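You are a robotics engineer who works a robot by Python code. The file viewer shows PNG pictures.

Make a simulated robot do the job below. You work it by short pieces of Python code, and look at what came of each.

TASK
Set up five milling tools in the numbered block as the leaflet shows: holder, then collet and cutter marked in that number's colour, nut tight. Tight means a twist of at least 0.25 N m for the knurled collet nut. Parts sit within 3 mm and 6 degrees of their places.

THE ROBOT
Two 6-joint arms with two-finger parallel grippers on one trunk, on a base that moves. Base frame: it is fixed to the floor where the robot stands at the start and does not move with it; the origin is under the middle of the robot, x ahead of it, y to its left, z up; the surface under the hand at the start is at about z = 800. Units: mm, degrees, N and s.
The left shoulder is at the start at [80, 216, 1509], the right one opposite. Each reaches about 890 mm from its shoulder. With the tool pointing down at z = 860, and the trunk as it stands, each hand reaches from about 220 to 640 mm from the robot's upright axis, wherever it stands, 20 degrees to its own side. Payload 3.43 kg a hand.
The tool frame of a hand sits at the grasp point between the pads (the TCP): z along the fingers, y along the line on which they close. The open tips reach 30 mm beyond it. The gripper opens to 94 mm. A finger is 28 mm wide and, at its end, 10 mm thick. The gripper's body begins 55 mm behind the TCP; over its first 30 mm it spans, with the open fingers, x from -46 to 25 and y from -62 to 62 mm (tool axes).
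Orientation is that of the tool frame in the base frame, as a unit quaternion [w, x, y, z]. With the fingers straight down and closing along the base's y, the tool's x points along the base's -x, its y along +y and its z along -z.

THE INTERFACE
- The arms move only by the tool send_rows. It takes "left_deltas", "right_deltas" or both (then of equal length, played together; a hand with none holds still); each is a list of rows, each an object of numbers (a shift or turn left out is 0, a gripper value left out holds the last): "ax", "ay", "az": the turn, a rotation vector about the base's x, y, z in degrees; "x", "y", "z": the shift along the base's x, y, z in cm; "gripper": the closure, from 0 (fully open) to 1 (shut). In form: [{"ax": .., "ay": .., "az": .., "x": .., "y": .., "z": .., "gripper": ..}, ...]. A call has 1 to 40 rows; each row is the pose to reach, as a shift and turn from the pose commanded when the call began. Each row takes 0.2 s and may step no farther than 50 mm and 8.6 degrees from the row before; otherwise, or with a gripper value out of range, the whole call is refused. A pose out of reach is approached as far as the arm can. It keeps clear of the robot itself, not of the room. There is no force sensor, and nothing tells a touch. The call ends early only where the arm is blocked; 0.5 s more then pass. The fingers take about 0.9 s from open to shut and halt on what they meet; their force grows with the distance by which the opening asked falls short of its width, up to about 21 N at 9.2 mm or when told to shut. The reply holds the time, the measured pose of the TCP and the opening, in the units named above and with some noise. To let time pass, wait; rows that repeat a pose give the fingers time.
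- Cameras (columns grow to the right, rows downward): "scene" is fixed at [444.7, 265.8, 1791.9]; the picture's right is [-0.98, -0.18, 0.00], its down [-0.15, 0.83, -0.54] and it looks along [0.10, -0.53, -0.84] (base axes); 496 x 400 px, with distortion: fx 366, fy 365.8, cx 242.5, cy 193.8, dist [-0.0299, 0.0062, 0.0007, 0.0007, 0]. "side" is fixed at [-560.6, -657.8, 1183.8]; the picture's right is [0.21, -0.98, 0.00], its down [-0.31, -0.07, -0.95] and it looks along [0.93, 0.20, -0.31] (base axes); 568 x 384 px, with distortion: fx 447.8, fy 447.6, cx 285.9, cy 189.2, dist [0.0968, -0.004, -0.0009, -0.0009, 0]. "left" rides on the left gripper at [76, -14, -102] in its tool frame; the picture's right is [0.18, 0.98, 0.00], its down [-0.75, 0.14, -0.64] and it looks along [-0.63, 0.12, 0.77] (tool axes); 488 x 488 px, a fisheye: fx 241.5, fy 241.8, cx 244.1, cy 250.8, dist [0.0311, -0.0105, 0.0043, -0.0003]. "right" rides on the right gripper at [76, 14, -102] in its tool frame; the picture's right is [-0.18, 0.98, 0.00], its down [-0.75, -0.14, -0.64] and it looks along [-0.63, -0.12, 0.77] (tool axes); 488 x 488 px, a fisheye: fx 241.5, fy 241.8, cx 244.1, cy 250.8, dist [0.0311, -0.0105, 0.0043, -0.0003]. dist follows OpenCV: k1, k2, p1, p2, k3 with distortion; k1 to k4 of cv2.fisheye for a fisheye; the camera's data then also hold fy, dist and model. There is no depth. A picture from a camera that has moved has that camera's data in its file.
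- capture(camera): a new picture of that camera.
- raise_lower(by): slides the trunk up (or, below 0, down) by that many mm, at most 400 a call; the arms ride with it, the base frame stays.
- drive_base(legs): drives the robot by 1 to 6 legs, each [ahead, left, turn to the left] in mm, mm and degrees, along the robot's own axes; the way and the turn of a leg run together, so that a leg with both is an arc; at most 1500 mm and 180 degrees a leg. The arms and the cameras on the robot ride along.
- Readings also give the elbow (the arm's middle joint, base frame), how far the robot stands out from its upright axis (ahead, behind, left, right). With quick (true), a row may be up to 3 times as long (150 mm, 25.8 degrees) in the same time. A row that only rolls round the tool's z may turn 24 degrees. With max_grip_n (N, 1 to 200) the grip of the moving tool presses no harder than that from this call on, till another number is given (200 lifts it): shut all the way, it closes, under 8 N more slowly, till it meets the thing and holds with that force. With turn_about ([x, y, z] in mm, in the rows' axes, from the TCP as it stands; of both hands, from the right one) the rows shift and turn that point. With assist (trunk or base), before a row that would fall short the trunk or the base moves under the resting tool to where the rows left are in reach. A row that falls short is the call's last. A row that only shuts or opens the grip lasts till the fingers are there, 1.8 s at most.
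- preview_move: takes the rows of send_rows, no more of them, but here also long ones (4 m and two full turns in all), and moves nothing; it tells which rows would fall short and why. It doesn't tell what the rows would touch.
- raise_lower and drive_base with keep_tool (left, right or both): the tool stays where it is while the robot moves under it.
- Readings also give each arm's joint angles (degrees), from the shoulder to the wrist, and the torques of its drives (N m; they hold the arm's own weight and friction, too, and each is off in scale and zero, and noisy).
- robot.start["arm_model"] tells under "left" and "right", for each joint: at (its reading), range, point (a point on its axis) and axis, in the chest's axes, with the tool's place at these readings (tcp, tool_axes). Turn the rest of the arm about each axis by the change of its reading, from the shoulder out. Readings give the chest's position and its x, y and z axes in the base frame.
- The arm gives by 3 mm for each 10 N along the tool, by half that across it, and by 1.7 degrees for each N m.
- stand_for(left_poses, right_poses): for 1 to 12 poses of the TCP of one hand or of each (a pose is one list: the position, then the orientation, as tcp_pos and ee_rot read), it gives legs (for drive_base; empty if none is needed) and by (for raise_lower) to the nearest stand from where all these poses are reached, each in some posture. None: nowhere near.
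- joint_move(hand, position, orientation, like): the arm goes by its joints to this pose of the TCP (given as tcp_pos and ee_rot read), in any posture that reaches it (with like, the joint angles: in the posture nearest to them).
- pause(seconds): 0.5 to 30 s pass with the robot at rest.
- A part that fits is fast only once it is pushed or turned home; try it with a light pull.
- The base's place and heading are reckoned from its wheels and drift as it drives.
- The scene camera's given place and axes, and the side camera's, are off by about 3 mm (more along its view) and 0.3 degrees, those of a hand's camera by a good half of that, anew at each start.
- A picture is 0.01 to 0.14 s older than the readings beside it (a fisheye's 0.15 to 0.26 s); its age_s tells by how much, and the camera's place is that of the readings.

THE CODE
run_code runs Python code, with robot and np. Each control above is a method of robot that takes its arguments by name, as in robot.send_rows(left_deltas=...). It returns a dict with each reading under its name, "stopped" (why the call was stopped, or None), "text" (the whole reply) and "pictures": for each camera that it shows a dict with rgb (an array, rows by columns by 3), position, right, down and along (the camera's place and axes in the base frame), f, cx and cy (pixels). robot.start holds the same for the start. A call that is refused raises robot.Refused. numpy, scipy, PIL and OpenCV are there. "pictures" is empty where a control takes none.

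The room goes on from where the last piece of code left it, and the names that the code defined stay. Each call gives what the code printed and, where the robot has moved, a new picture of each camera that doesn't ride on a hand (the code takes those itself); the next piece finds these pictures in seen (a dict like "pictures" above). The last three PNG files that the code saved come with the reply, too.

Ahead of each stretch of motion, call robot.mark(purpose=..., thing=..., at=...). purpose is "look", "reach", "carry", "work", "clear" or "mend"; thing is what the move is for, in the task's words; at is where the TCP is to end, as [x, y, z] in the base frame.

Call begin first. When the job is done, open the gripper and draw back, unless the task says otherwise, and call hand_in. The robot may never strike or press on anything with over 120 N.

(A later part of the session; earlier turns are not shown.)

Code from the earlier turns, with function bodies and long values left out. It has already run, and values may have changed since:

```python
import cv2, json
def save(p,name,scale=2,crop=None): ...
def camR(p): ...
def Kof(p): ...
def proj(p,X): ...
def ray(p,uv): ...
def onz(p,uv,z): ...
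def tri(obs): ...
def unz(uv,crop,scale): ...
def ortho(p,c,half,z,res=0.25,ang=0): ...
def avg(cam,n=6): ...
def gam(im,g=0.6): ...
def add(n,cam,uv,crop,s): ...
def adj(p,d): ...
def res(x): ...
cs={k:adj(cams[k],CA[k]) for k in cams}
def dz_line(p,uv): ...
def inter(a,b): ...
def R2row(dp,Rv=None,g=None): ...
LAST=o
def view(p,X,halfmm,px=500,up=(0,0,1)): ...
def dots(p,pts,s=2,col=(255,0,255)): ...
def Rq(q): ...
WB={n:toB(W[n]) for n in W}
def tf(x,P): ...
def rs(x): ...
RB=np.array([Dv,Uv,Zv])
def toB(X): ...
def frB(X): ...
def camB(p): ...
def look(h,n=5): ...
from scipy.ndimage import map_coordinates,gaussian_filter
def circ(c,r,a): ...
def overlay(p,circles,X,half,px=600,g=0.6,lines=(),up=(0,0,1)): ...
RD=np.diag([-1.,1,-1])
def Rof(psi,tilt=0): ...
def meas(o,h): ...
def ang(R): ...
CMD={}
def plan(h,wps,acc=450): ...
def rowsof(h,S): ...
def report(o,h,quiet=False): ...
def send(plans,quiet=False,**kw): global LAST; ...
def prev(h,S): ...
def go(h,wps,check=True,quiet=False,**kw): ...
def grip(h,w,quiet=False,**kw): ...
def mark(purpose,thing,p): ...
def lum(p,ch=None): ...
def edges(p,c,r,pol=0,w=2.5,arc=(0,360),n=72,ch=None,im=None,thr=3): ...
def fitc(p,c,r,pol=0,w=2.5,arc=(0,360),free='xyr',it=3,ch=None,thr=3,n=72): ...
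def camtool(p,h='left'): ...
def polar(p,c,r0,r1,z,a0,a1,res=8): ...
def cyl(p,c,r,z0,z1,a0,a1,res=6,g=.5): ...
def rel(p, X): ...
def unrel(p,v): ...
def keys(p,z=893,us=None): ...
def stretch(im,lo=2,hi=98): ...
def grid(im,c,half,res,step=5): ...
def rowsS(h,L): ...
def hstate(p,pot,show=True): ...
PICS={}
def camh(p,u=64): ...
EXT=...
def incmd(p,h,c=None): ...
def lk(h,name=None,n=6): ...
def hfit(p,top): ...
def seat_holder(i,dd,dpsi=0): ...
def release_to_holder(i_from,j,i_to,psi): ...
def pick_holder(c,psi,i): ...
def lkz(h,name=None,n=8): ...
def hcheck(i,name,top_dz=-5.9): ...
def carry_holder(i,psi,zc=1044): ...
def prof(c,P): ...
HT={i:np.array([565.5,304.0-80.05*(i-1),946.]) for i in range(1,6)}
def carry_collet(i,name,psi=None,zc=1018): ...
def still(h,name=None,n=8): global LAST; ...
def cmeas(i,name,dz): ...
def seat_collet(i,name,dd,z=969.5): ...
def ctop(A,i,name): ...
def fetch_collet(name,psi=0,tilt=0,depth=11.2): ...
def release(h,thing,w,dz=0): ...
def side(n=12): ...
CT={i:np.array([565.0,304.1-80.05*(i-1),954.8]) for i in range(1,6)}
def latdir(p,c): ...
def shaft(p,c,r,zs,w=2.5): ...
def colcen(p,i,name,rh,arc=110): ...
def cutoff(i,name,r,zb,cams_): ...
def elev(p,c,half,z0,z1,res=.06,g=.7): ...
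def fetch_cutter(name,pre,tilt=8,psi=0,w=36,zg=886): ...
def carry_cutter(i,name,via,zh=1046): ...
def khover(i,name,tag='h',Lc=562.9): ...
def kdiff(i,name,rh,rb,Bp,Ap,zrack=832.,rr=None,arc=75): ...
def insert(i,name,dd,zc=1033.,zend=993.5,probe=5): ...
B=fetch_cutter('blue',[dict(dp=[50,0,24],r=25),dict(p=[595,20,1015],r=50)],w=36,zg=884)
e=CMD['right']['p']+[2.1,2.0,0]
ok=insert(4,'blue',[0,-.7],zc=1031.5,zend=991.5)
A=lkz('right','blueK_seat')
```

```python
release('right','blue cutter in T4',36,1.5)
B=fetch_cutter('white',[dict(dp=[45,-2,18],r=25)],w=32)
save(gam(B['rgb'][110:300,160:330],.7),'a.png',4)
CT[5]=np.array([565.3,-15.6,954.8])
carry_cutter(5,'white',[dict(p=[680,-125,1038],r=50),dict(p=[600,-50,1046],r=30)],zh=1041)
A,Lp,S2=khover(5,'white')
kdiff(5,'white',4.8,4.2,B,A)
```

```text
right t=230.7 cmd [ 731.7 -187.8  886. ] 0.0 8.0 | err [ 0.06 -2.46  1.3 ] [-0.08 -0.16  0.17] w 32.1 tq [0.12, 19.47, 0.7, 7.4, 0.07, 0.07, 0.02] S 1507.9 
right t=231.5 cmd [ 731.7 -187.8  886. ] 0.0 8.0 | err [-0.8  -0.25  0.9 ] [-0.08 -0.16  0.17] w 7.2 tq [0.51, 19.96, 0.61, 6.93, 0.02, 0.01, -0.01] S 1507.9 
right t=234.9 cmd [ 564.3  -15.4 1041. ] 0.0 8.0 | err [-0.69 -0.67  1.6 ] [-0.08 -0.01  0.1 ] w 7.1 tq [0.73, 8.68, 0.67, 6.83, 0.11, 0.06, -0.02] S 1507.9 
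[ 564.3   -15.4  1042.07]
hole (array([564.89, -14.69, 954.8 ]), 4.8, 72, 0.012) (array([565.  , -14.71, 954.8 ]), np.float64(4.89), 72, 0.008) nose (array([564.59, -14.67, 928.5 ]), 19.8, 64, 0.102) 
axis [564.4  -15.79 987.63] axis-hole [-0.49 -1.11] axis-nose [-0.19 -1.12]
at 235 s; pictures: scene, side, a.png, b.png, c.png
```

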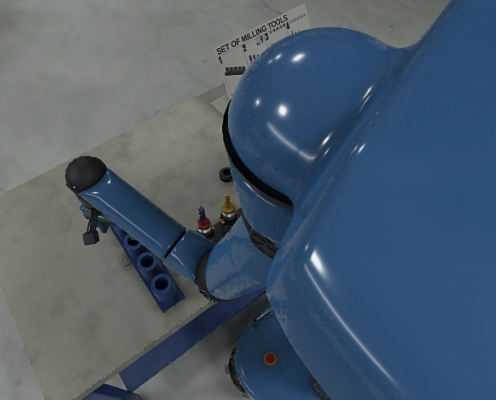

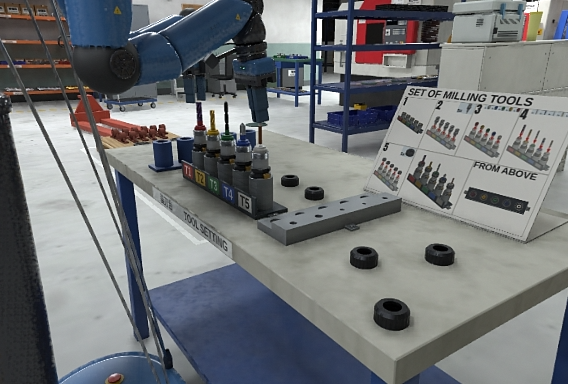

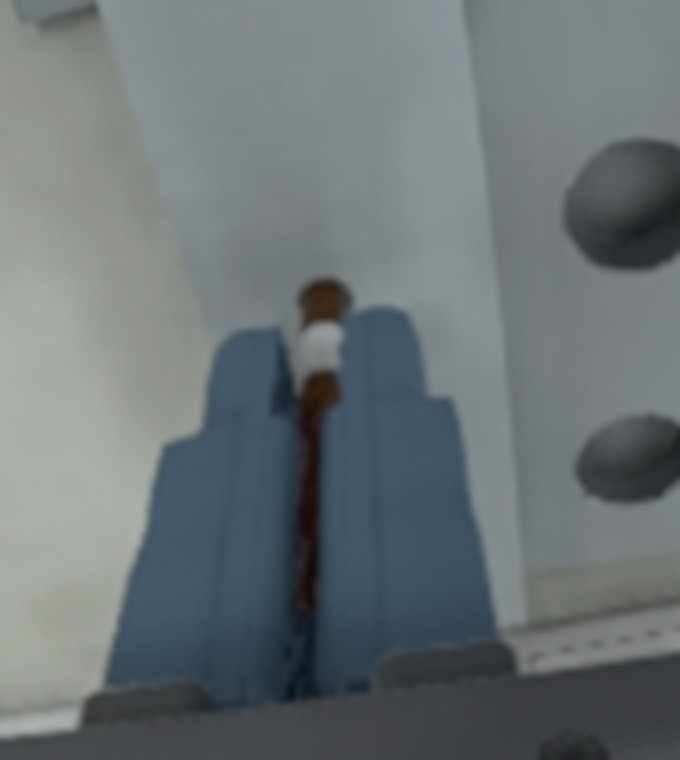

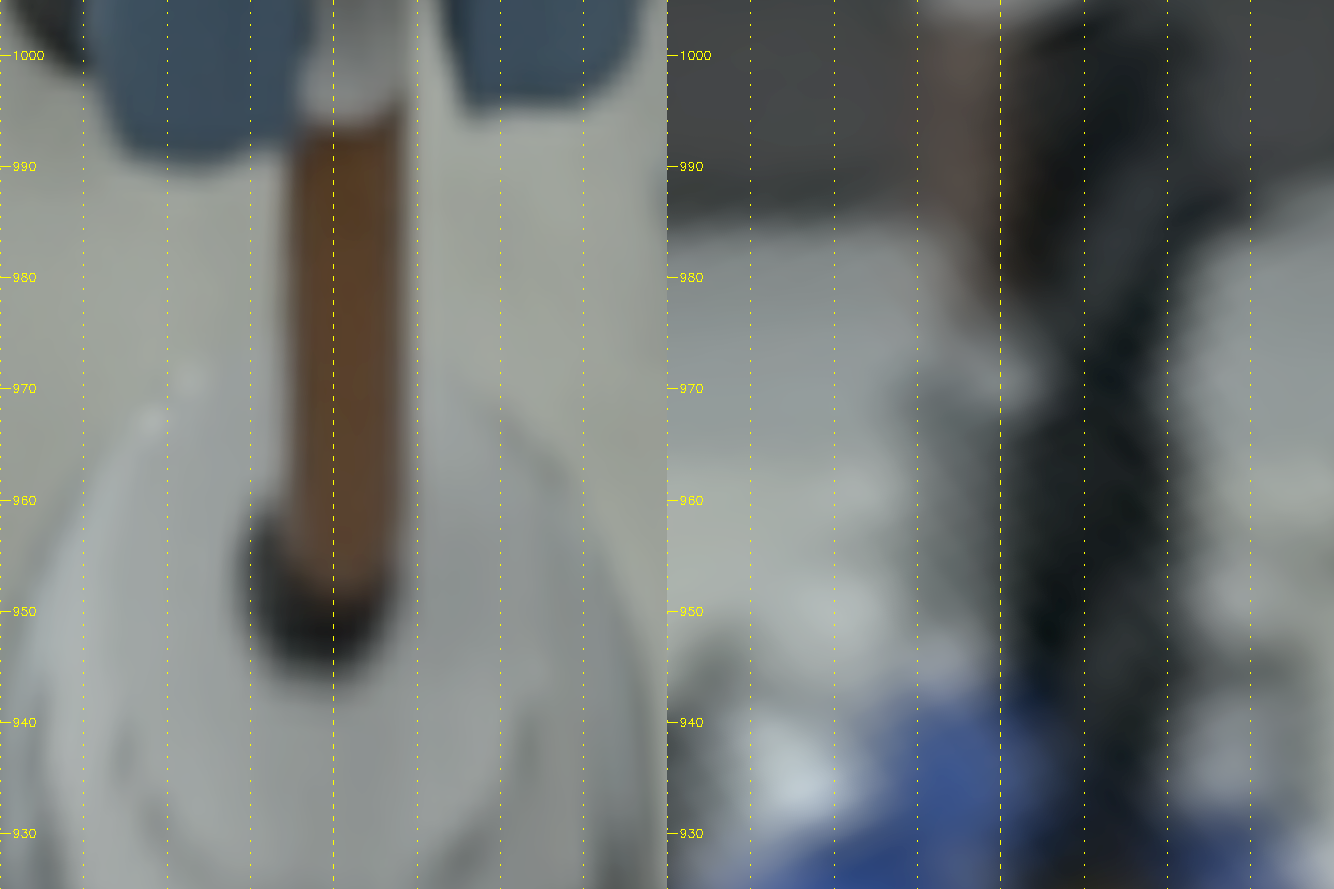

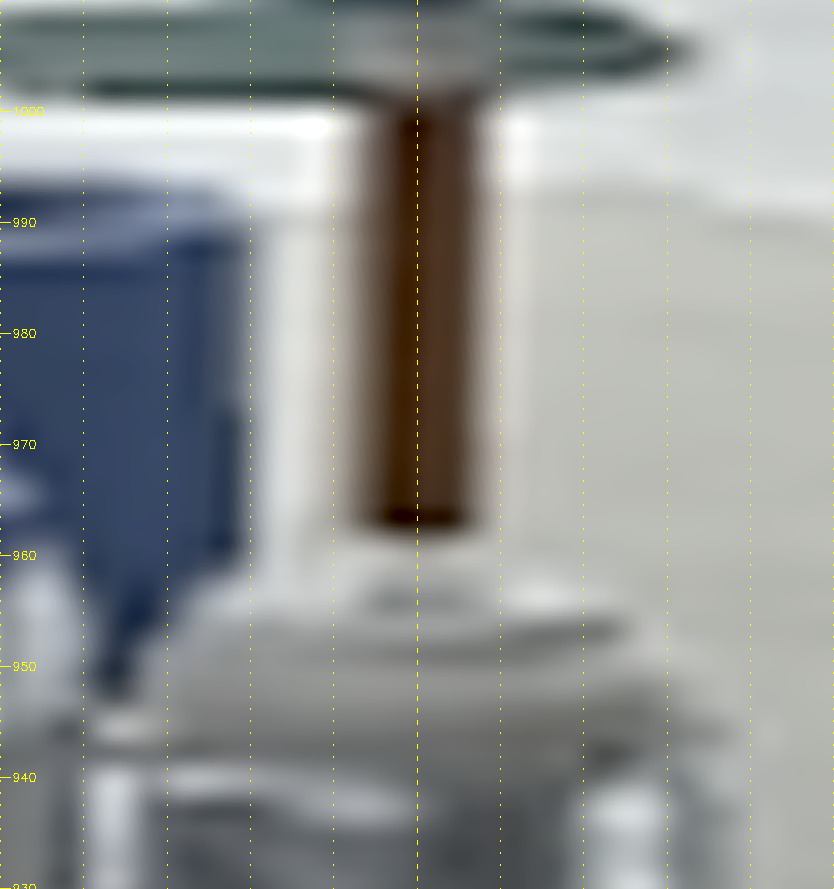

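```python
ok=insert(5,'white',[1.3,1.0]);print(ok)
A=lkz('right','whiteK_seat');print(A['cmd']['p']);save(gam(A['rgb'][130:280,180:310],.6),'a.png',5)
S2=side();save(gam(S2['rgb'][45:215,170:300],.7),'c.png',7)
```

```text
right t=236.7 cmd [ 565.6  -14.4 1028. ] 0.0 8.0 | err [-1.81 -0.12  1.5 ] [-0.09 -0.12  0.06] w 7.1 tq [0.13, 7.83, 0.71, 6.7, 0.08, 0.25, 0.01] S 1507.9 
right t=238.2 cmd [565.6 -14.4 993.5] 0.0 8.0 | err [-1.2 -1.2  3.1] [-0.08 -0.01  0.1 ] w 7.1 tq [-0.67, 6.47, 0.77, 4.68, 0.07, 0.17, 0.06] S 1508.7 
True
[565.6  -14.4  996.54]
at 238 s; pictures: scene, side, a.png, c.png
```

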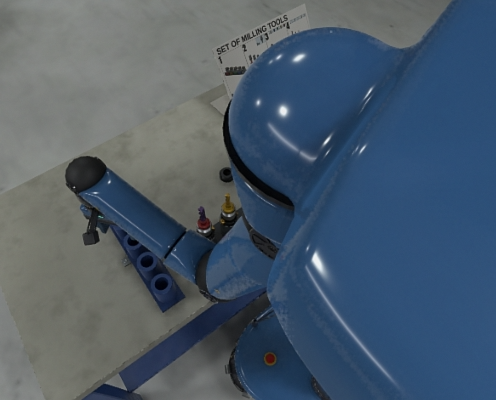

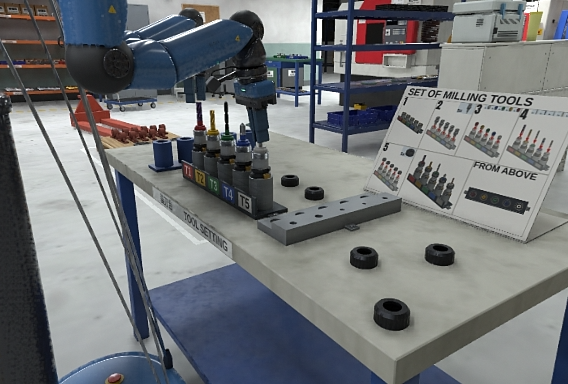

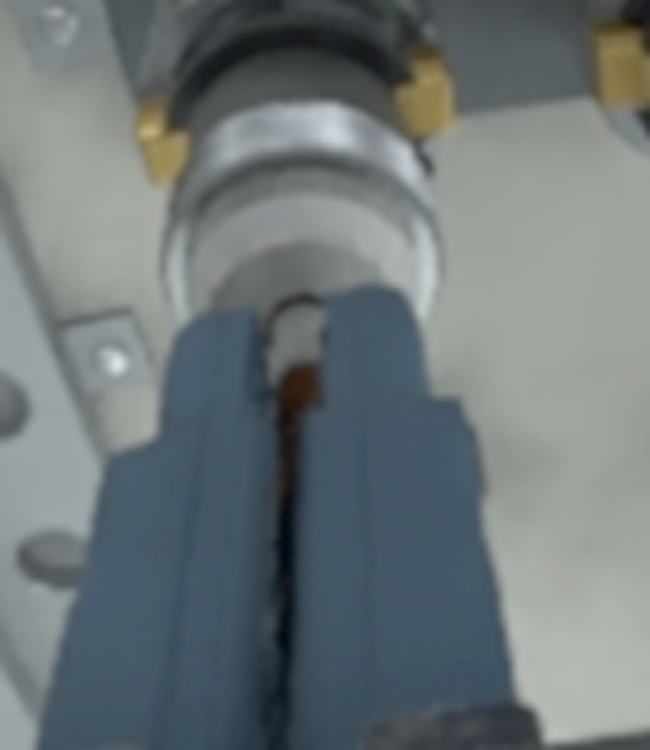

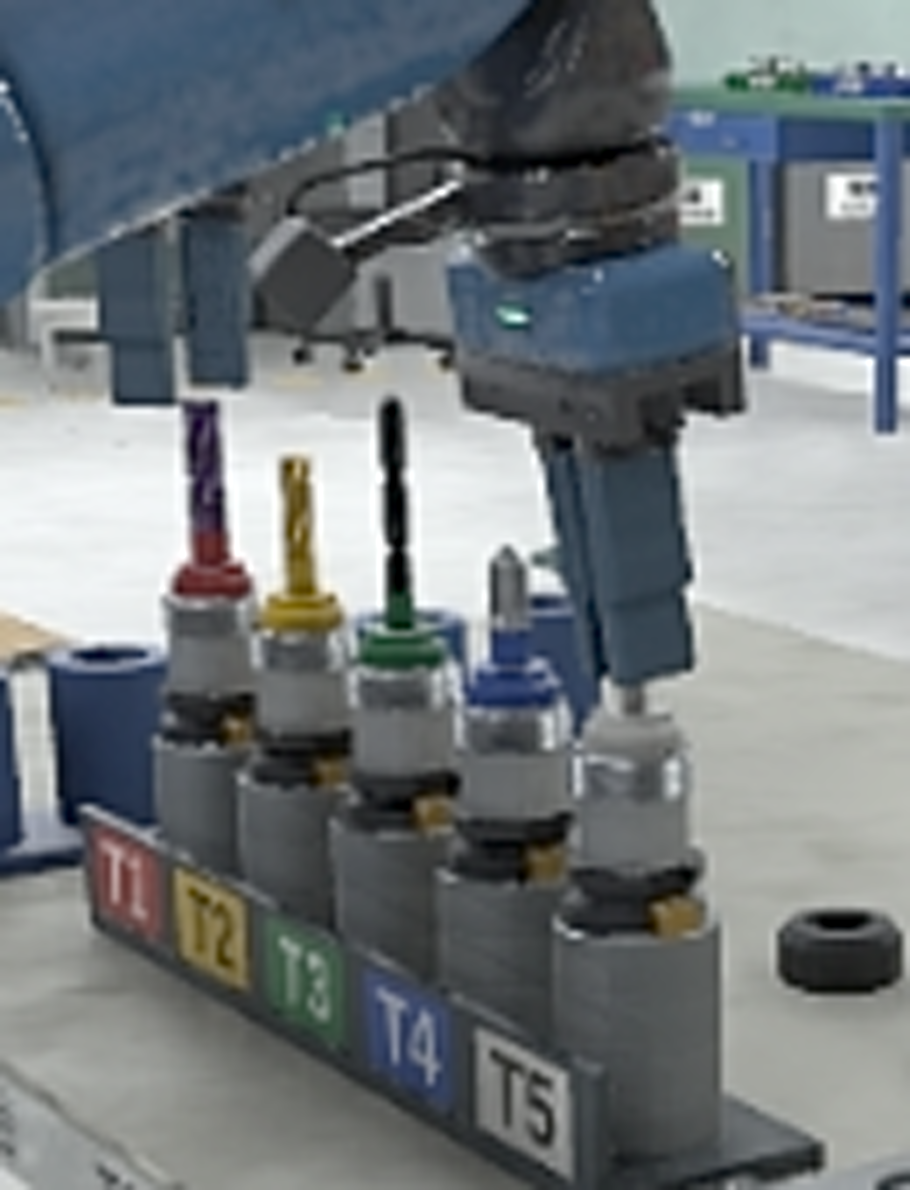

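```python
A=PICS['whiteK_seat'];c=A['cmd'];Rt=Rof(c['psi'],c['tilt'])
def intool(p,uv,axis,val):
    o=(p['position']-c['p'])@Rt;r=ray(p,uv)[0]@Rt;return o+r*(val-o[axis])/r[axis]
for n,uv in dict(barLowL=(198,602),barLowR=(765,532),barUpL=(163,690),barUpR=(812,632),mid=(480,572),screw=(606,600)).items(): print(n,intool(A,unz(uv,(0,0),2),0,25))
def toolview(p,cen,Rt,half=(110,110),res=.25,y=0,zc=-60):
    x=np.arange(-half[0],half[0],res);z=np.arange(zc-half[1],zc+half[1],res);X_,Z_=np.meshgrid(x,z)
    P_=cen+np.stack([X_,np.full(X_.shape,y),Z_],-1).reshape(-1,3)@Rt.T
    q=proj(p,P_).reshape(X_.shape+(2,)).astype(np.float32);im=np.ascontiguousarray(gam(cv2.remap(p['rgb'],q[...,0],q[...,1],cv2.INTER_CUBIC),.5))
    for t in range(-100,101,20):
        xx=int((t+half[0])/res);cv2.line(im,(xx,0),(xx,im.shape[0]),(255,255,0),1) if t==0 else cv2.line(im,(xx,0),(xx,10),(255,255,0),1);cv2.putText(im,str(t),(xx-12,24),0,.4,(255,255,0),1)
    for t in range(-160,50,10):
        yy=int((t-zc+half[1])/res);cv2.line(im,(0,yy),(10,yy),(255,255,0),1);cv2.putText(im,str(t),(12,yy+4),0,.4,(255,255,0),1)
    return im
Lr=PICS['redK_L3'];cr=PICS['redK_seat']['cmd']
save(toolview(Lr,cr['p']+[-1.8,0,2],Rof(0,8),y=50),'a.png',1)
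save(toolview(cs['sc'],np.array(robot.start['right_tcp_pos']),RD,y=30),'b.png',1)
save(toolview(S2,c['p']+[-1,1,0],Rt,y=-55),'c.png',1)
for i in range(1,6):
    pass
print(proj(S2,c['p']+Rt@np.array([76,14,-102.6])),unz((300,330),(170,45),7))
```

```text
barLowL [ 25.   -47.4  -56.44]
barLowR [ 25.    46.57 -56.41]
barUpL [ 25.   -46.55 -74.63]
barUpR [ 25.    45.92 -74.49]
mid [ 25.     3.86 -55.85]
screw [ 25.    20.75 -63.8 ]
[[218.89  88.01]] (212.42857142857144, 91.71428571428572)
at 238 s; pictures: a.png, b.png, c.png
```

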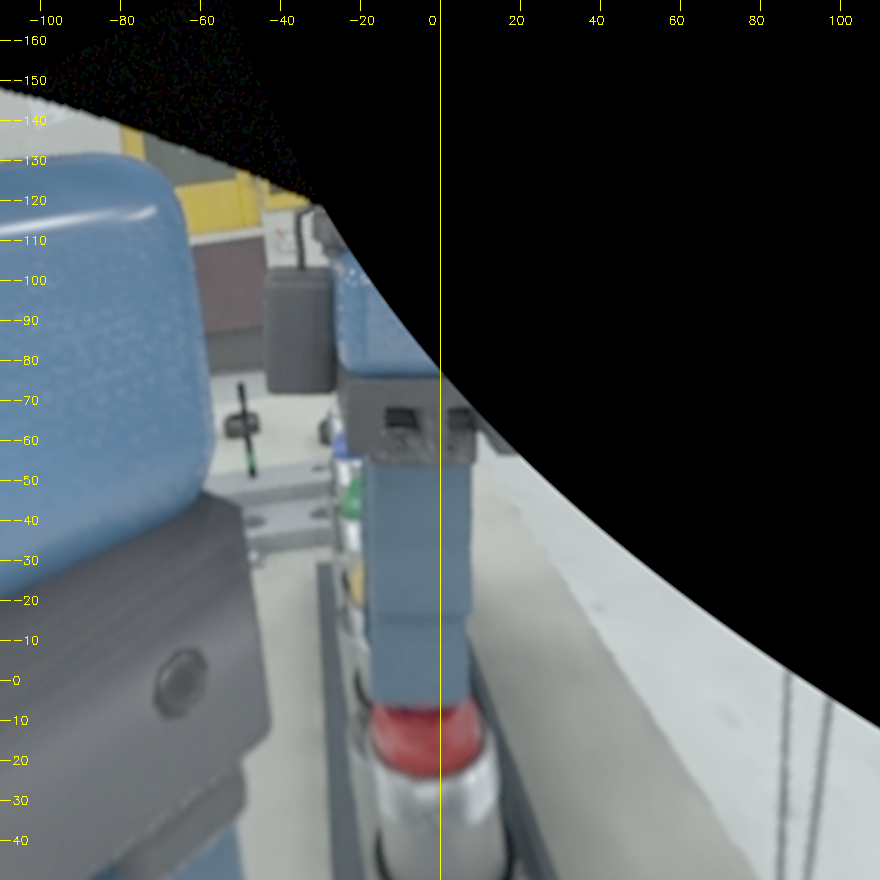

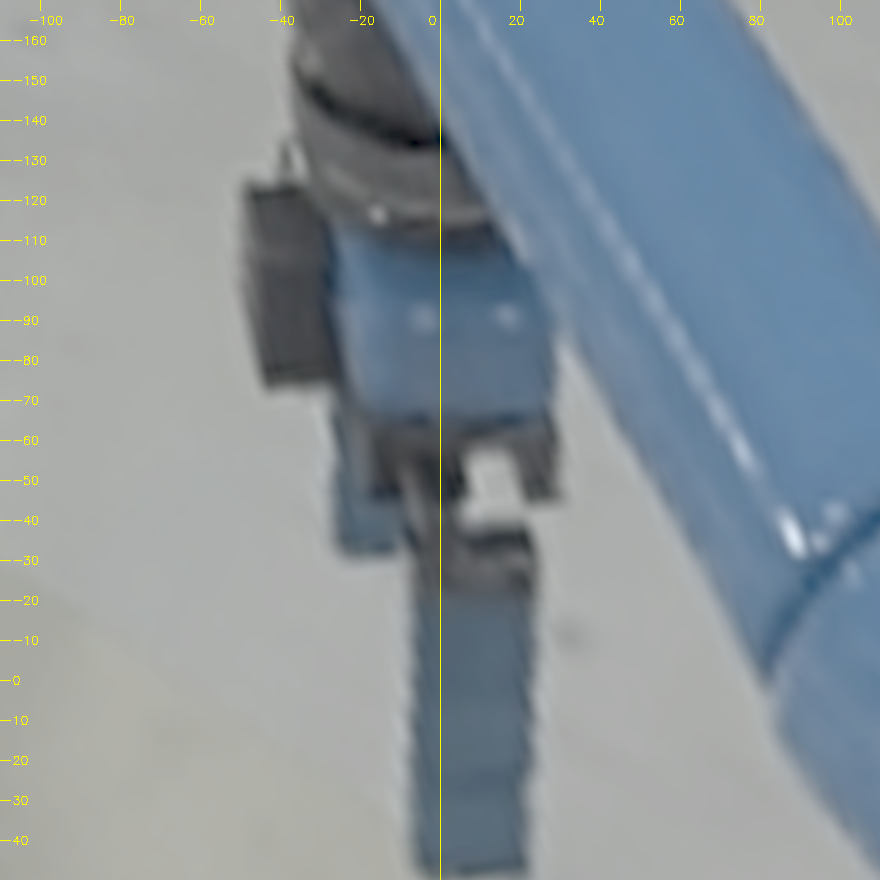

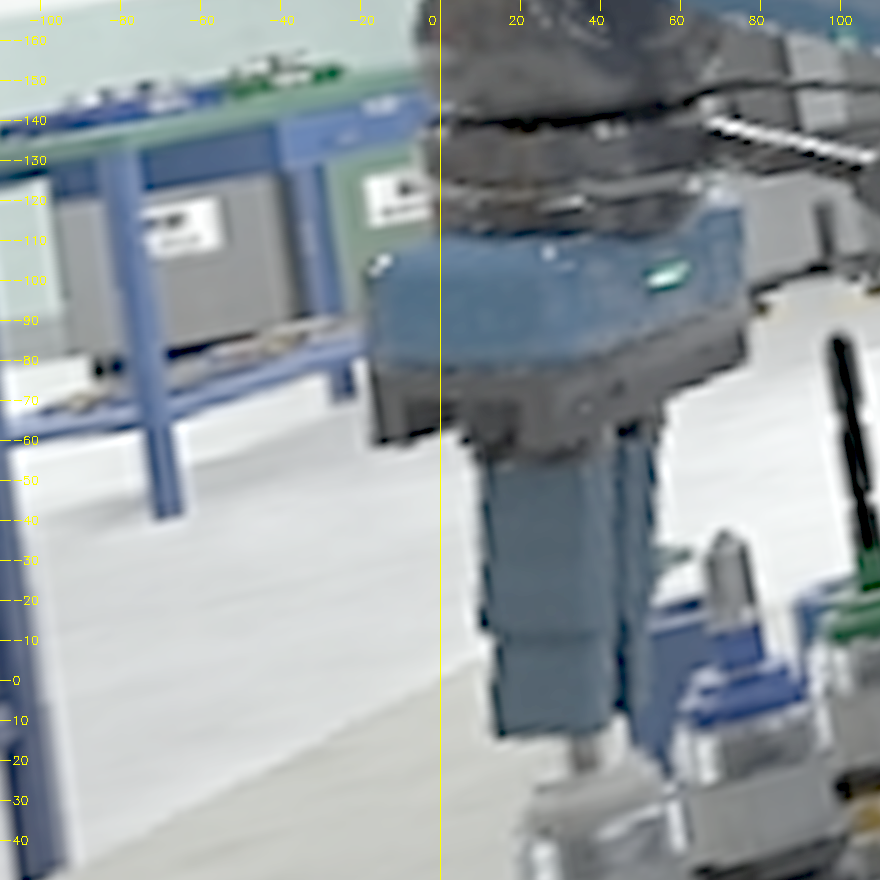

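```python
N={k:WB[f'N{k}'].copy() for k in range(1,6)}
for k in N:
    N[k][2]=822.5
    for nm in ('redK_grip','blueK_grip','greenK_grip','whiteK_grip','yellowK_grip','yellow_fail','T5rel','white_grip','blue_grip','green_grip'):
        p=PICS[nm];uv=proj(p,N[k])[0]
        if np.hypot(*(uv-[244,251]))>235 or (uv[1]>255 and 70<uv[0]<420): continue
        try:
            f=fitc(p,N[k],12.7,1,4,thr=2);print(k,nm,uv.round(),f)
        except Exception as e: pass
ims=[]
for k,nm in ((3,'redK_grip'),(2,'redK_grip')):
    p=PICS[nm];c=fitc(p,N[k],12.7,1,4,thr=2)[0]
    ims.append(overlay(p,[(c,12.7),(c,22),(c-[0,0,5],25),(c-[0,0,22.5],25)],c-[0,0,10],36,650,.45))
save(np.hstack(ims),'a.png',1)
S=rowsS('right',[dict(psi=20,dp=[0,0,-.1])]);c=CMD['right'];Rt=Rof(c['psi'],c['tilt'])
for dz in (0,.1):
    rv=(Rt[:,2]*20)@RB
    try: print(robot.preview_move(right_deltas=[R2row([0,0,dz],rv)])['text'])
    except Exception as e: print(e)
```

```text
1 redK_grip [473. 247.] (array([741.89, 115.09, 822.5 ]), np.float64(12.59), 57, 0.182)
1 blueK_grip [455. 276.] (array([736.21, 108.56, 822.5 ]), np.float64(11.81), 62, 0.393)
1 yellow_fail [434. 306.] (array([12244.16, -7945.35,   822.5 ]), np.float64(14061.22), 1, 0.0)
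1 white_grip [430. 305.] (array([739.38, 111.3 , 822.5 ]), np.float64(12.56), 62, 0.175)
2 redK_grip [408. 255.] (array([728.72, -12.59, 822.5 ]), np.float64(12.46), 72, 0.205)
2 greenK_grip [426. 211.] (array([726.32, -13.3 , 822.5 ]), np.float64(12.87), 67, 0.082)
2 whiteK_grip [446. 152.] (array([725.08, -15.56, 822.5 ]), np.float64(12.79), 72, 0.072)
3 redK_grip [ 64. 199.] (array([ 576.98, -346.92,  822.5 ]), np.float64(13.06), 72, 0.12)
3 blueK_grip [100. 249.] (array([ 575.38, -346.58,  822.5 ]), np.float64(12.9), 72, 0.127)
3 yellow_fail [ 62. 271.] (array([ 577.33, -348.67,  822.5 ]), np.float64(12.99), 62, 0.166)
3 T5rel [ 23. 190.] (array([ 576.42, -347.8 ,  822.5 ]), np.float64(12.67), 56, 0.155)
4 greenK_grip [ 53. 249.] (array([ 698.97, -415.74,  822.5 ]), np.float64(12.87), 60, 0.167)
4 whiteK_grip [ 17. 207.] (array([ 699.78, -415.84,  822.5 ]), np.float64(13.01), 72, 0.137)
4 T5rel [ 29. 252.] (array([ 697.98, -415.68,  822.5 ]), np.float64(12.05), 32, 0.144)
4 white_grip [ 23. 285.] (array([ 696.63, -412.25,  822.5 ]), np.float64(12.27), 48, 0.22)
every row is in reach
every row is in reach
at 238 s; pictures: scene, side, a.png
```

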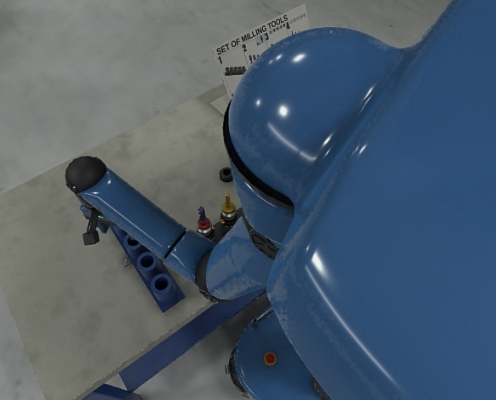

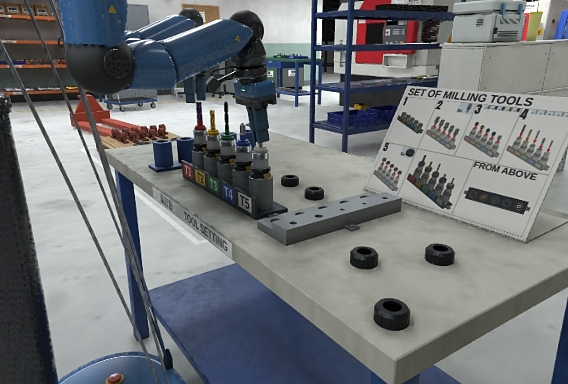

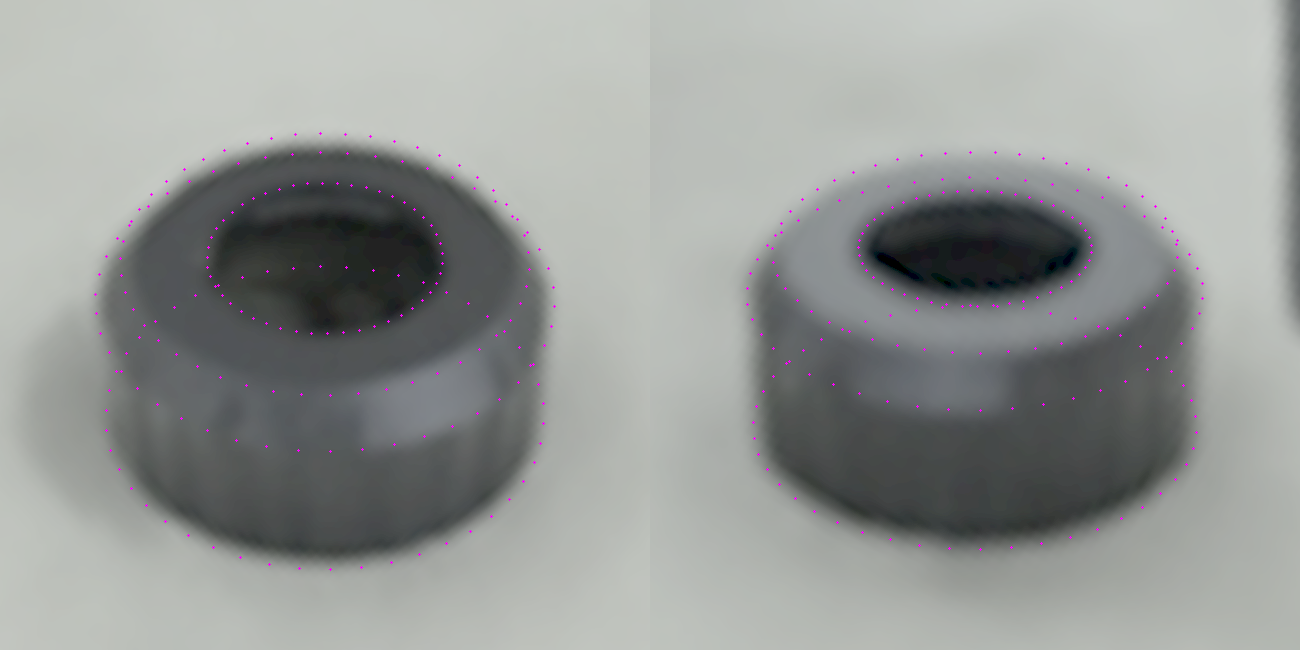

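```python
N={1:[739,111.5],2:[726,-13.5],3:[576.6,-347],4:[699,-415.7],5:[485.5,-496]};N={k:np.r_[v,822.] for k,v in N.items()}
release('right','white cutter in T5',34,1.5)
def nutfit(p,c,free='xy'):
    a=np.degrees(np.arctan2(*(p['position']-c)[[1,0]]))
    h=fitc(p,c,12.7,1,3.5,thr=1.5,free='xyr');b=fitc(p,h[0]-[0,0,21.5],24.2,1,2.5,arc=(a-70,a+70),free='xy',thr=1.5);t=fitc(p,h[0],21,1,2.5,arc=(a+135,a+225),free='xy',thr=1.5)
    print('hole',h,'bottom',b,'top',t);return h[0],b[0],t[0]
e=np.r_[N[3][:2],868];mark('reach','nut for T5',e)
go('right',[dict(z=1052,r=14,v=150),dict(p=[570,-110,1046],psi=18,r=50),dict(p=[e[0],e[1]+10,925],psi=85,tilt=0,w=72,r=40),dict(p=e,psi=95)])
A=still('right','N3hover');print(A['cmd']['p'])
h,b,t=nutfit(A,N[3])
save(overlay(A,[(h,12.7),(h,21),(h-[0,0,5.5],24.3),(h-[0,0,21.5],24.2)],h-[0,0,10],36,800,.45),'a.png',1)
```

```text
right t=243.3 cmd [ 576.6 -347.   868. ] 95.0 0.0 | err [-2.05 -0.69  1.3 ] [ 0.06 -0.1  -0.21] w 72.0 tq [-0.14, 16.67, 0.7, 6.95, -0.01, 0.04, 0.08] S 1508.4 
[ 576.6  -347.    869.13]
hole (array([ 578.84, -347.  ,  822.  ]), np.float64(13.12), 68, 0.051) bottom (array([ 578.58, -347.94,  800.5 ]), 24.2, 69, 0.116) top (array([ 578.79, -346.77,  822.  ]), 21, 72, 0.104)
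at 244 s; pictures: scene, side, a.png
```

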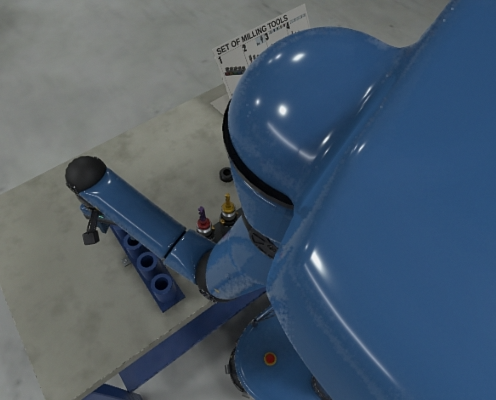

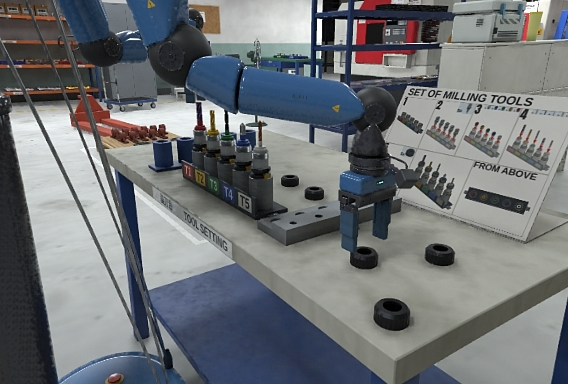

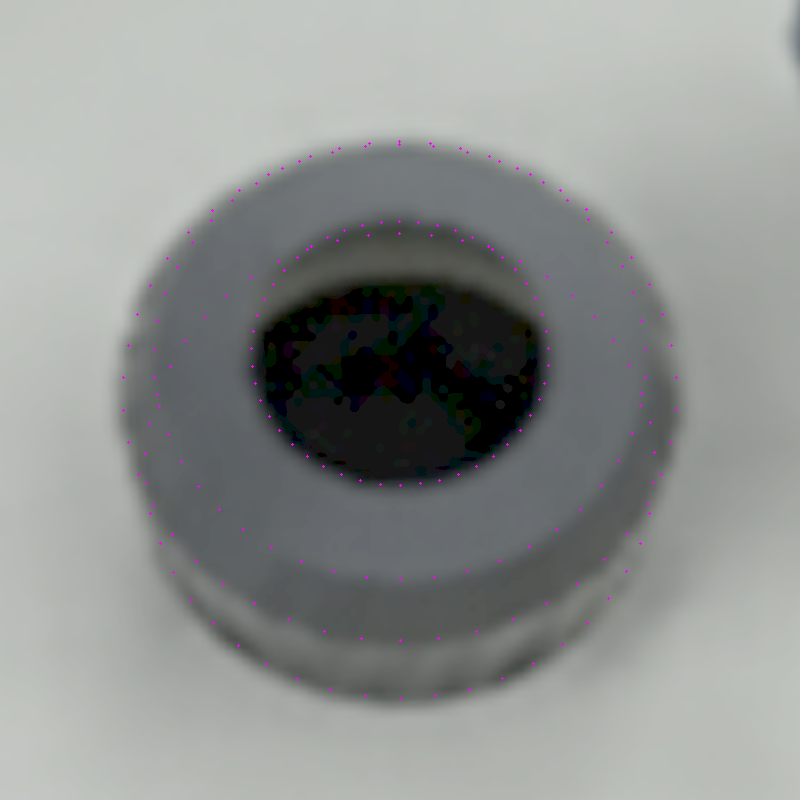

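```python
g=np.array([h[0]+.3,h[1],833.5]);mark('reach','nut for T5',g)
go('right',[dict(p=[g[0],g[1],850],v=80,r=5),dict(p=g,v=50)])
grip('right',0)
B=lkz('right','N3grip');print(B['cmd']['p']);hb,bb,tb=nutfit(B,h);print('in tool',(hb-B['cmd']['p'])@Rof(95))
e=np.array([565.2,-14.8,996]);mark('carry','nut to T5',e)
go('right',[dict(z=880,r=20,v=150),dict(p=[575,-190,1000],psi=140,tilt=-3,r=70),dict(p=[568,-60,1056],psi=170,tilt=-4,r=25),dict(p=[e[0]+.8,e[1],1055],psi=180,r=6),dict(p=[e[0],e[1],1030],tilt=0,v=60,r=5),dict(p=e,v=60)])
A=still('right','N3over');print(A['cmd']['p']);S2=side()
save(gam(A['rgb'][110:290,160:330],.5),'a.png',5)
save(elev(S2,[564.3,-14.5,0],35,900,1010,.08),'c.png',1)
```

```text
right t=244.9 cmd [ 579.14 -347.    833.5 ] 95.0 0.0 | err [-0.15 -1.59  1.  ] [-0.09 -0.1  -0.21] w 72.0 tq [-0.08, 16.53, 0.64, 6.82, -0.02, -0.03, 0.06] S 1508.4 
right t=246.1 cmd [ 579.14 -347.    833.5 ] 95.0 0.0 | err [-0.01 -1.45  1.5 ] [ 0.01 -0.1   0.05] w 49.6 tq [-0.37, 17.26, 0.78, 6.05, -0.01, -0.02, 0.06] S 1508.4 
[ 579.14 -347.    835.05]
hole (array([ 580.12, -346.6 ,  822.  ]), np.float64(13.19), 72, 0.052) bottom (array([ 580.  , -347.76,  800.5 ]), 24.2, 63, 0.09) top (array([ 580.1 , -346.54,  822.  ]), 21, 72, 0.092)
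in tool [-0.32 -1.01 13.05]
right t=251.1 cmd [565.2 -14.8 996. ] 180.0 0.0 | err [-2.08 -0.91 -0.2 ] [ 0.04 -0.17 -0.19] w 49.6 tq [-0.33, 9.4, 0.79, 7.77, 0.01, 0.03, 0.06] S 1508.4 
[565.2 -14.8 995.9]
at 252 s; pictures: scene, side, a.png, c.png
```

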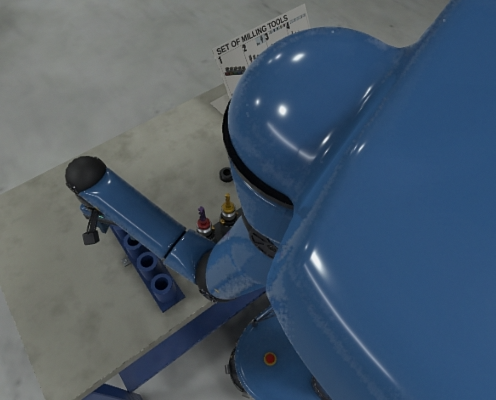

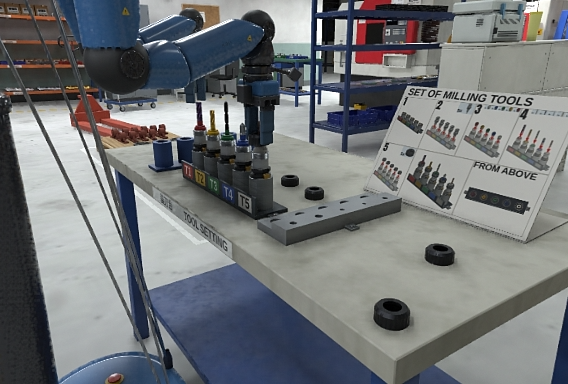

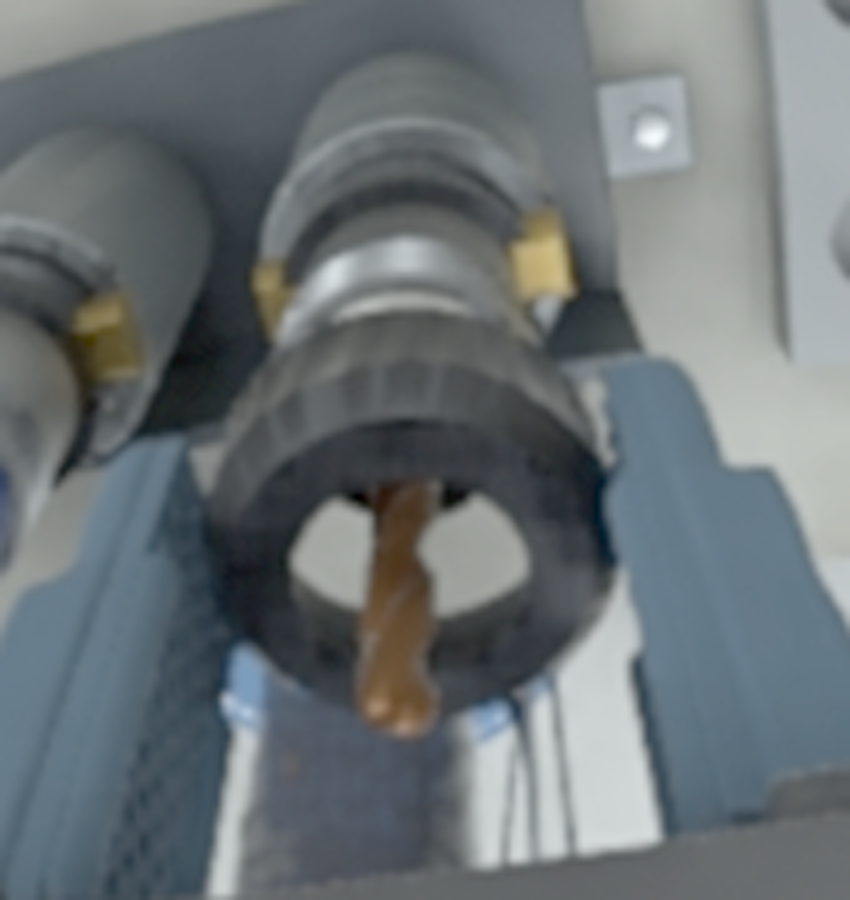

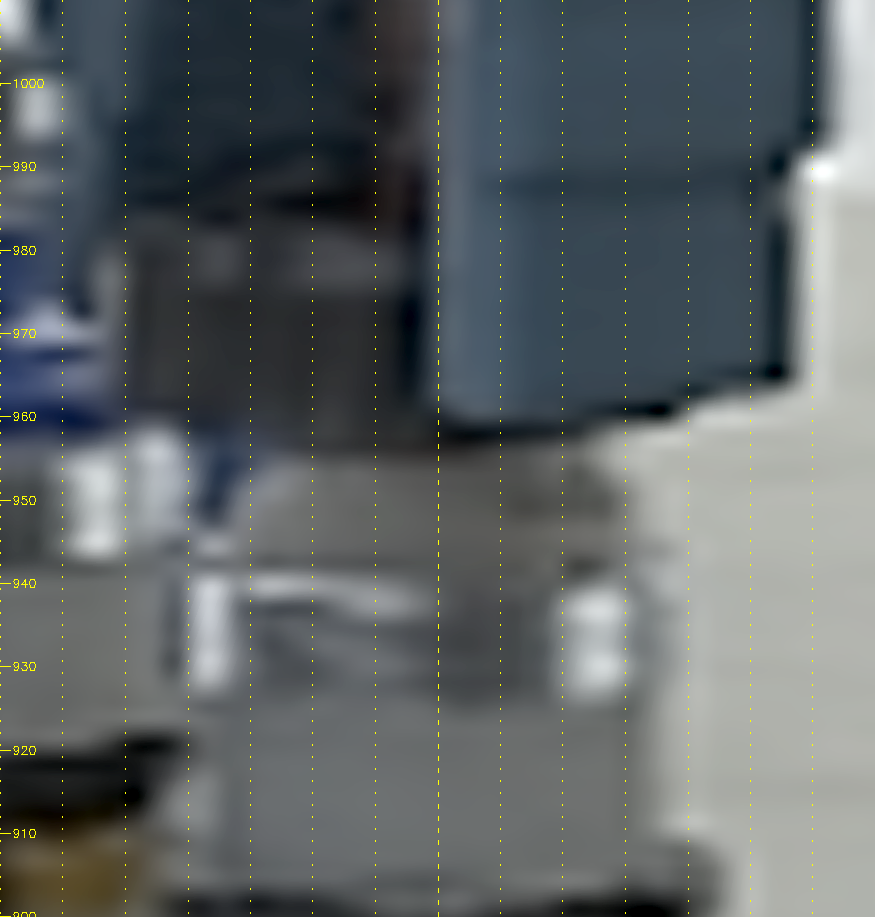

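```python
def nutover(A,i,dz=13.05):
    c=A['cmd'];a=np.degrees(np.arctan2(*(A['position']-HT[i])[[1,0]]))
    top=np.r_[c['p'][:2],c['p'][2]-dz]
    n=fitc(A,HT[i]-[0,0,15],19.8,-1,3,arc=(a-55,a+55),free='xy',thr=1.2)
    bd=fitc(A,HT[i]-[0,0,42],18.3,-1,3,arc=(a-55,a+55),free='xy',thr=1.2)
    t=fitc(A,top,21,1,2.5,arc=(a+135,a+225),free='xy',thr=1.2);b=fitc(A,top-[0,0,21.5],24.2,1,2.5,arc=(a-60,a+60),free='xy',thr=1.2)
    hh=fitc(A,top,13.15,0,2.5,arc=(a+50,a+310),free='xy',thr=1.2)
    xt=np.array([np.cos(np.radians(a)),np.sin(np.radians(a)),0])
    print('nose',n,'body',(bd[0]+1.25*xt,)+bd[1:],'\nnut top',t,'hole',hh,'bottom',(b[0]-1.2*xt,)+b[1:])
    save(overlay(A,[(n[0],19.8),(n[0]+[0,0,15],19.8),(t[0],21),(t[0],13.15),(b[0],24.2)],HT[i]+[0,0,15],42,800,.45),'b.png',1)
    return n[0],t[0]
n,t=nutover(A,5)
```

```text
nose (array([568.95, -11.21, 928.5 ]), 19.8, 46, 0.358) body (array([566.49, -15.74, 901.5 ]), 18.3, 35, 0.43) 
nut top (array([564.94, -13.9 , 982.85]), 21, 60, 0.116) hole (array([566.04, -14.  , 982.85]), 13.15, 45, 0.277) bottom (array([564.61, -14.19, 961.35]), 24.2, 53, 0.112)
at 252 s; pictures: b.png
```

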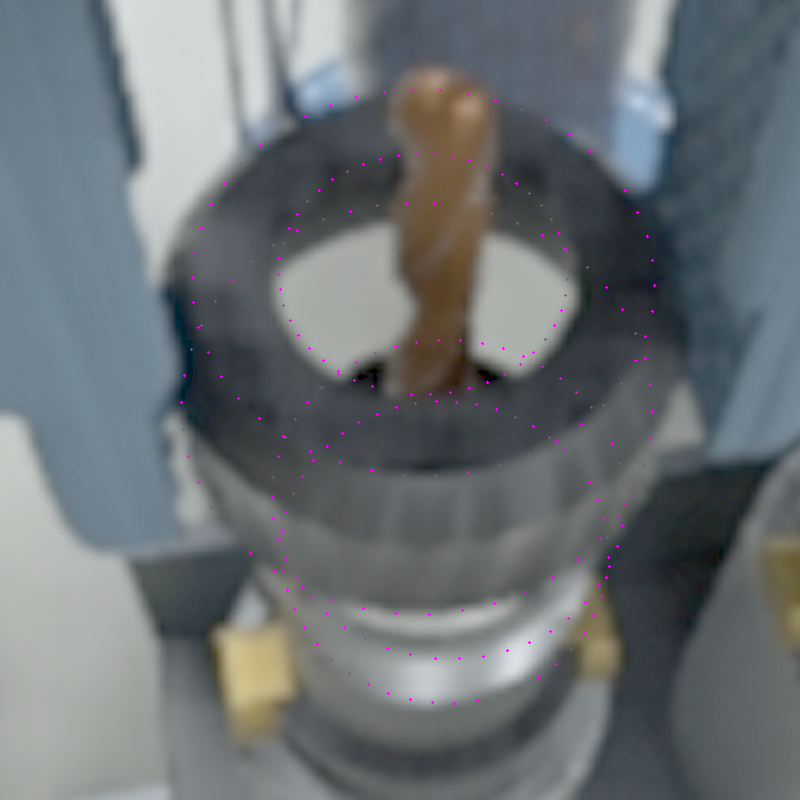

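```python
def gridfit(p,c0,model,a,span=6,arc=55):
    """find xy of a stack of circles [(z,r,pol,bias)] by summed radial gradient"""
    im=np.log(lum(p)+15);an=np.radians(np.linspace(a-arc,a+arc,40));xt=np.array([np.cos(np.radians(a)),np.sin(np.radians(a))])
    def sc(x,y):
        s=0
        for z,r,pol,bias in model:
            c=np.array([x-bias*xt[0],y-bias*xt[1],z]);v=[]
            for dr in (-.35,.35):
                uv=proj(p,circ(c,r+dr,an));v.append(map_coordinates(im,[uv[:,1],uv[:,0]],order=1))
            s+=np.mean(np.tanh(pol*(v[1]-v[0])/.25))
        return s
    best=max((sc(c0[0]+dx,c0[1]+dy),c0[0]+dx,c0[1]+dy) for dx in np.arange(-span,span+.1,.5) for dy in np.arange(-span,span+.1,.5))
    best=max((sc(best[1]+dx,best[2]+dy),best[1]+dx,best[2]+dy) for dx in np.arange(-.5,.51,.1) for dy in np.arange(-.5,.51,.1))
    return np.array(best[1:]),best[0]
HM=[(928.5,19.8,-1,0),(901.5,18.3,-1,1.25),(883.5,28.2,-1,0)]
def holder_xy(A,i):
    a=np.degrees(np.arctan2(*(A['position']-HT[i])[[1,0]]));xy,s=gridfit(A,HT[i],HM,a);xt=np.array([np.cos(np.radians(a)),np.sin(np.radians(a)),0])
    out=[]
    for z,r,pol,bias in HM:
        f=fitc(A,np.r_[xy,z]-bias*xt,r,pol,1.2,arc=(a-60,a+60),free='xy',thr=.8,it=2);out.append((f[0]+bias*xt)[:2])
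    print('holder',xy,round(s,2),'each',np.array(out).ravel());return xy
xy=holder_xy(A,5)
for nm,i in (('whiteK_h',5),('blueK_h',4),('greenK_h',3),('yellowK_h',2)): holder_xy(PICS[nm],i)
save(overlay(A,[(np.r_[xy,z],r) for z,r,_,_ in HM]+[(np.r_[xy,943.5],19.8)],HT[5]-[0,0,10],42,800,.45),'b.png',1)
```

```text
holder [568.7 -13.1] 1.62 each [568.43 -13.53 568.6  -13.6  568.52 -13.9 ]
holder [564.4 -14.8] 1.84 each [564.58 -14.66 564.7  -14.65 565.02 -15.28]
holder [564.2   64.95] 2.01 each [564.62  65.13 564.6   65.13 564.26  64.78]
holder [564.5 144.2] 1.95 each [564.75 143.82 564.88 143.86 564.68 144.49]
holder [563.7  224.35] 2.06 each [564.13 224.04 563.91 224.09 563.93 224.4 ]
at 252 s; pictures: b.png
```

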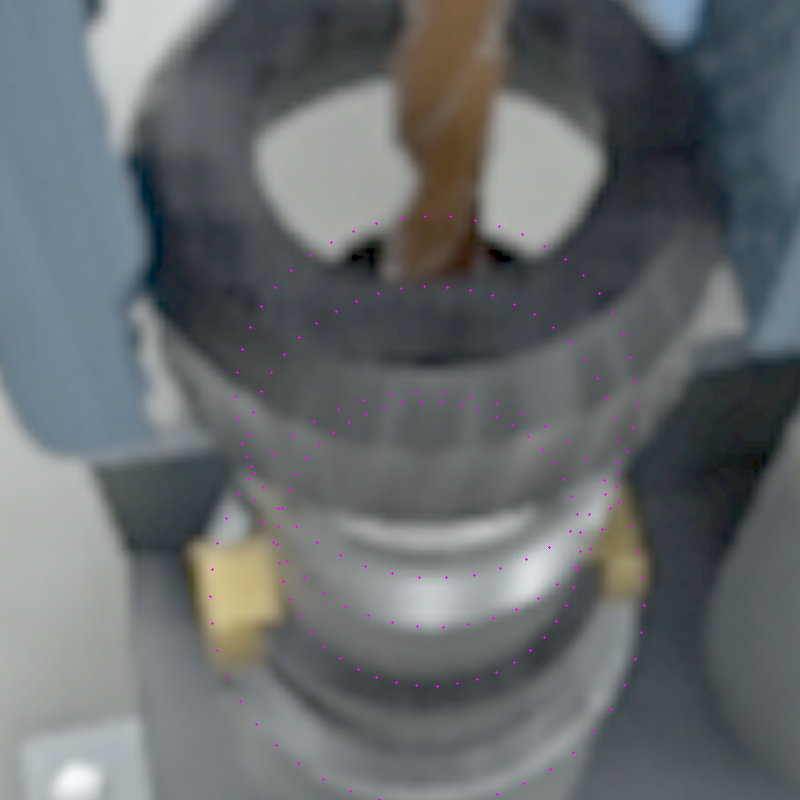

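```python
EXT['right']['t']=np.array([74.4,15.45,-102.6])
e=CMD['right']['p']+[3.2,0.3,0];mark('carry','nut onto the T5 thread',[e[0],e[1],974])
go('right',[dict(p=[e[0],e[1],988],v=30,r=2),dict(z=981,v=25,r=1),dict(z=974,v=15)])
A=still('right','N3on');print(A['cmd']['p'],LAST['right_joint torques']);xy=holder_xy(A,5);n,t=nutover(A,5);S2=side()
save(gam(A['rgb'][110:290,160:330],.5),'a.png',5)
save(elev(S2,[564.3,-14.5,0],35,900,1010,.08),'c.png',1)
```

```text
right t=253.2 cmd [568.4 -14.5 974. ] 180.0 0.0 | err [-2.02 -0.87  1.8 ] [ 0.04 -0.17 -0.19] w 49.6 tq [-0.16, 10.87, 0.75, 8.26, -0.31, 0.26, 0.07] S 1508.4 
[568.4 -14.5 975.4] [0.64, 12.51, 0.49, 8.01, -0.28, 0.23, 0.01]
holder [566.3 -14. ] 0.99 each [565.88 -14.86 566.5  -14.22 566.6  -14.1 ]
nose (array([564.28, -15.48, 928.5 ]), 19.8, 51, 0.396) body (array([566.5 , -14.24, 901.5 ]), 18.3, 72, 0.056) 
nut top (array([566.48, -14.36, 962.35]), 21, 53, 0.09) hole (array([566.89, -14.12, 962.35]), 13.15, 40, 0.311) bottom (array([566.18, -14.46, 940.85]), 24.2, 57, 0.107)
at 254 s; pictures: scene, side, b.png, a.png, c.png
```

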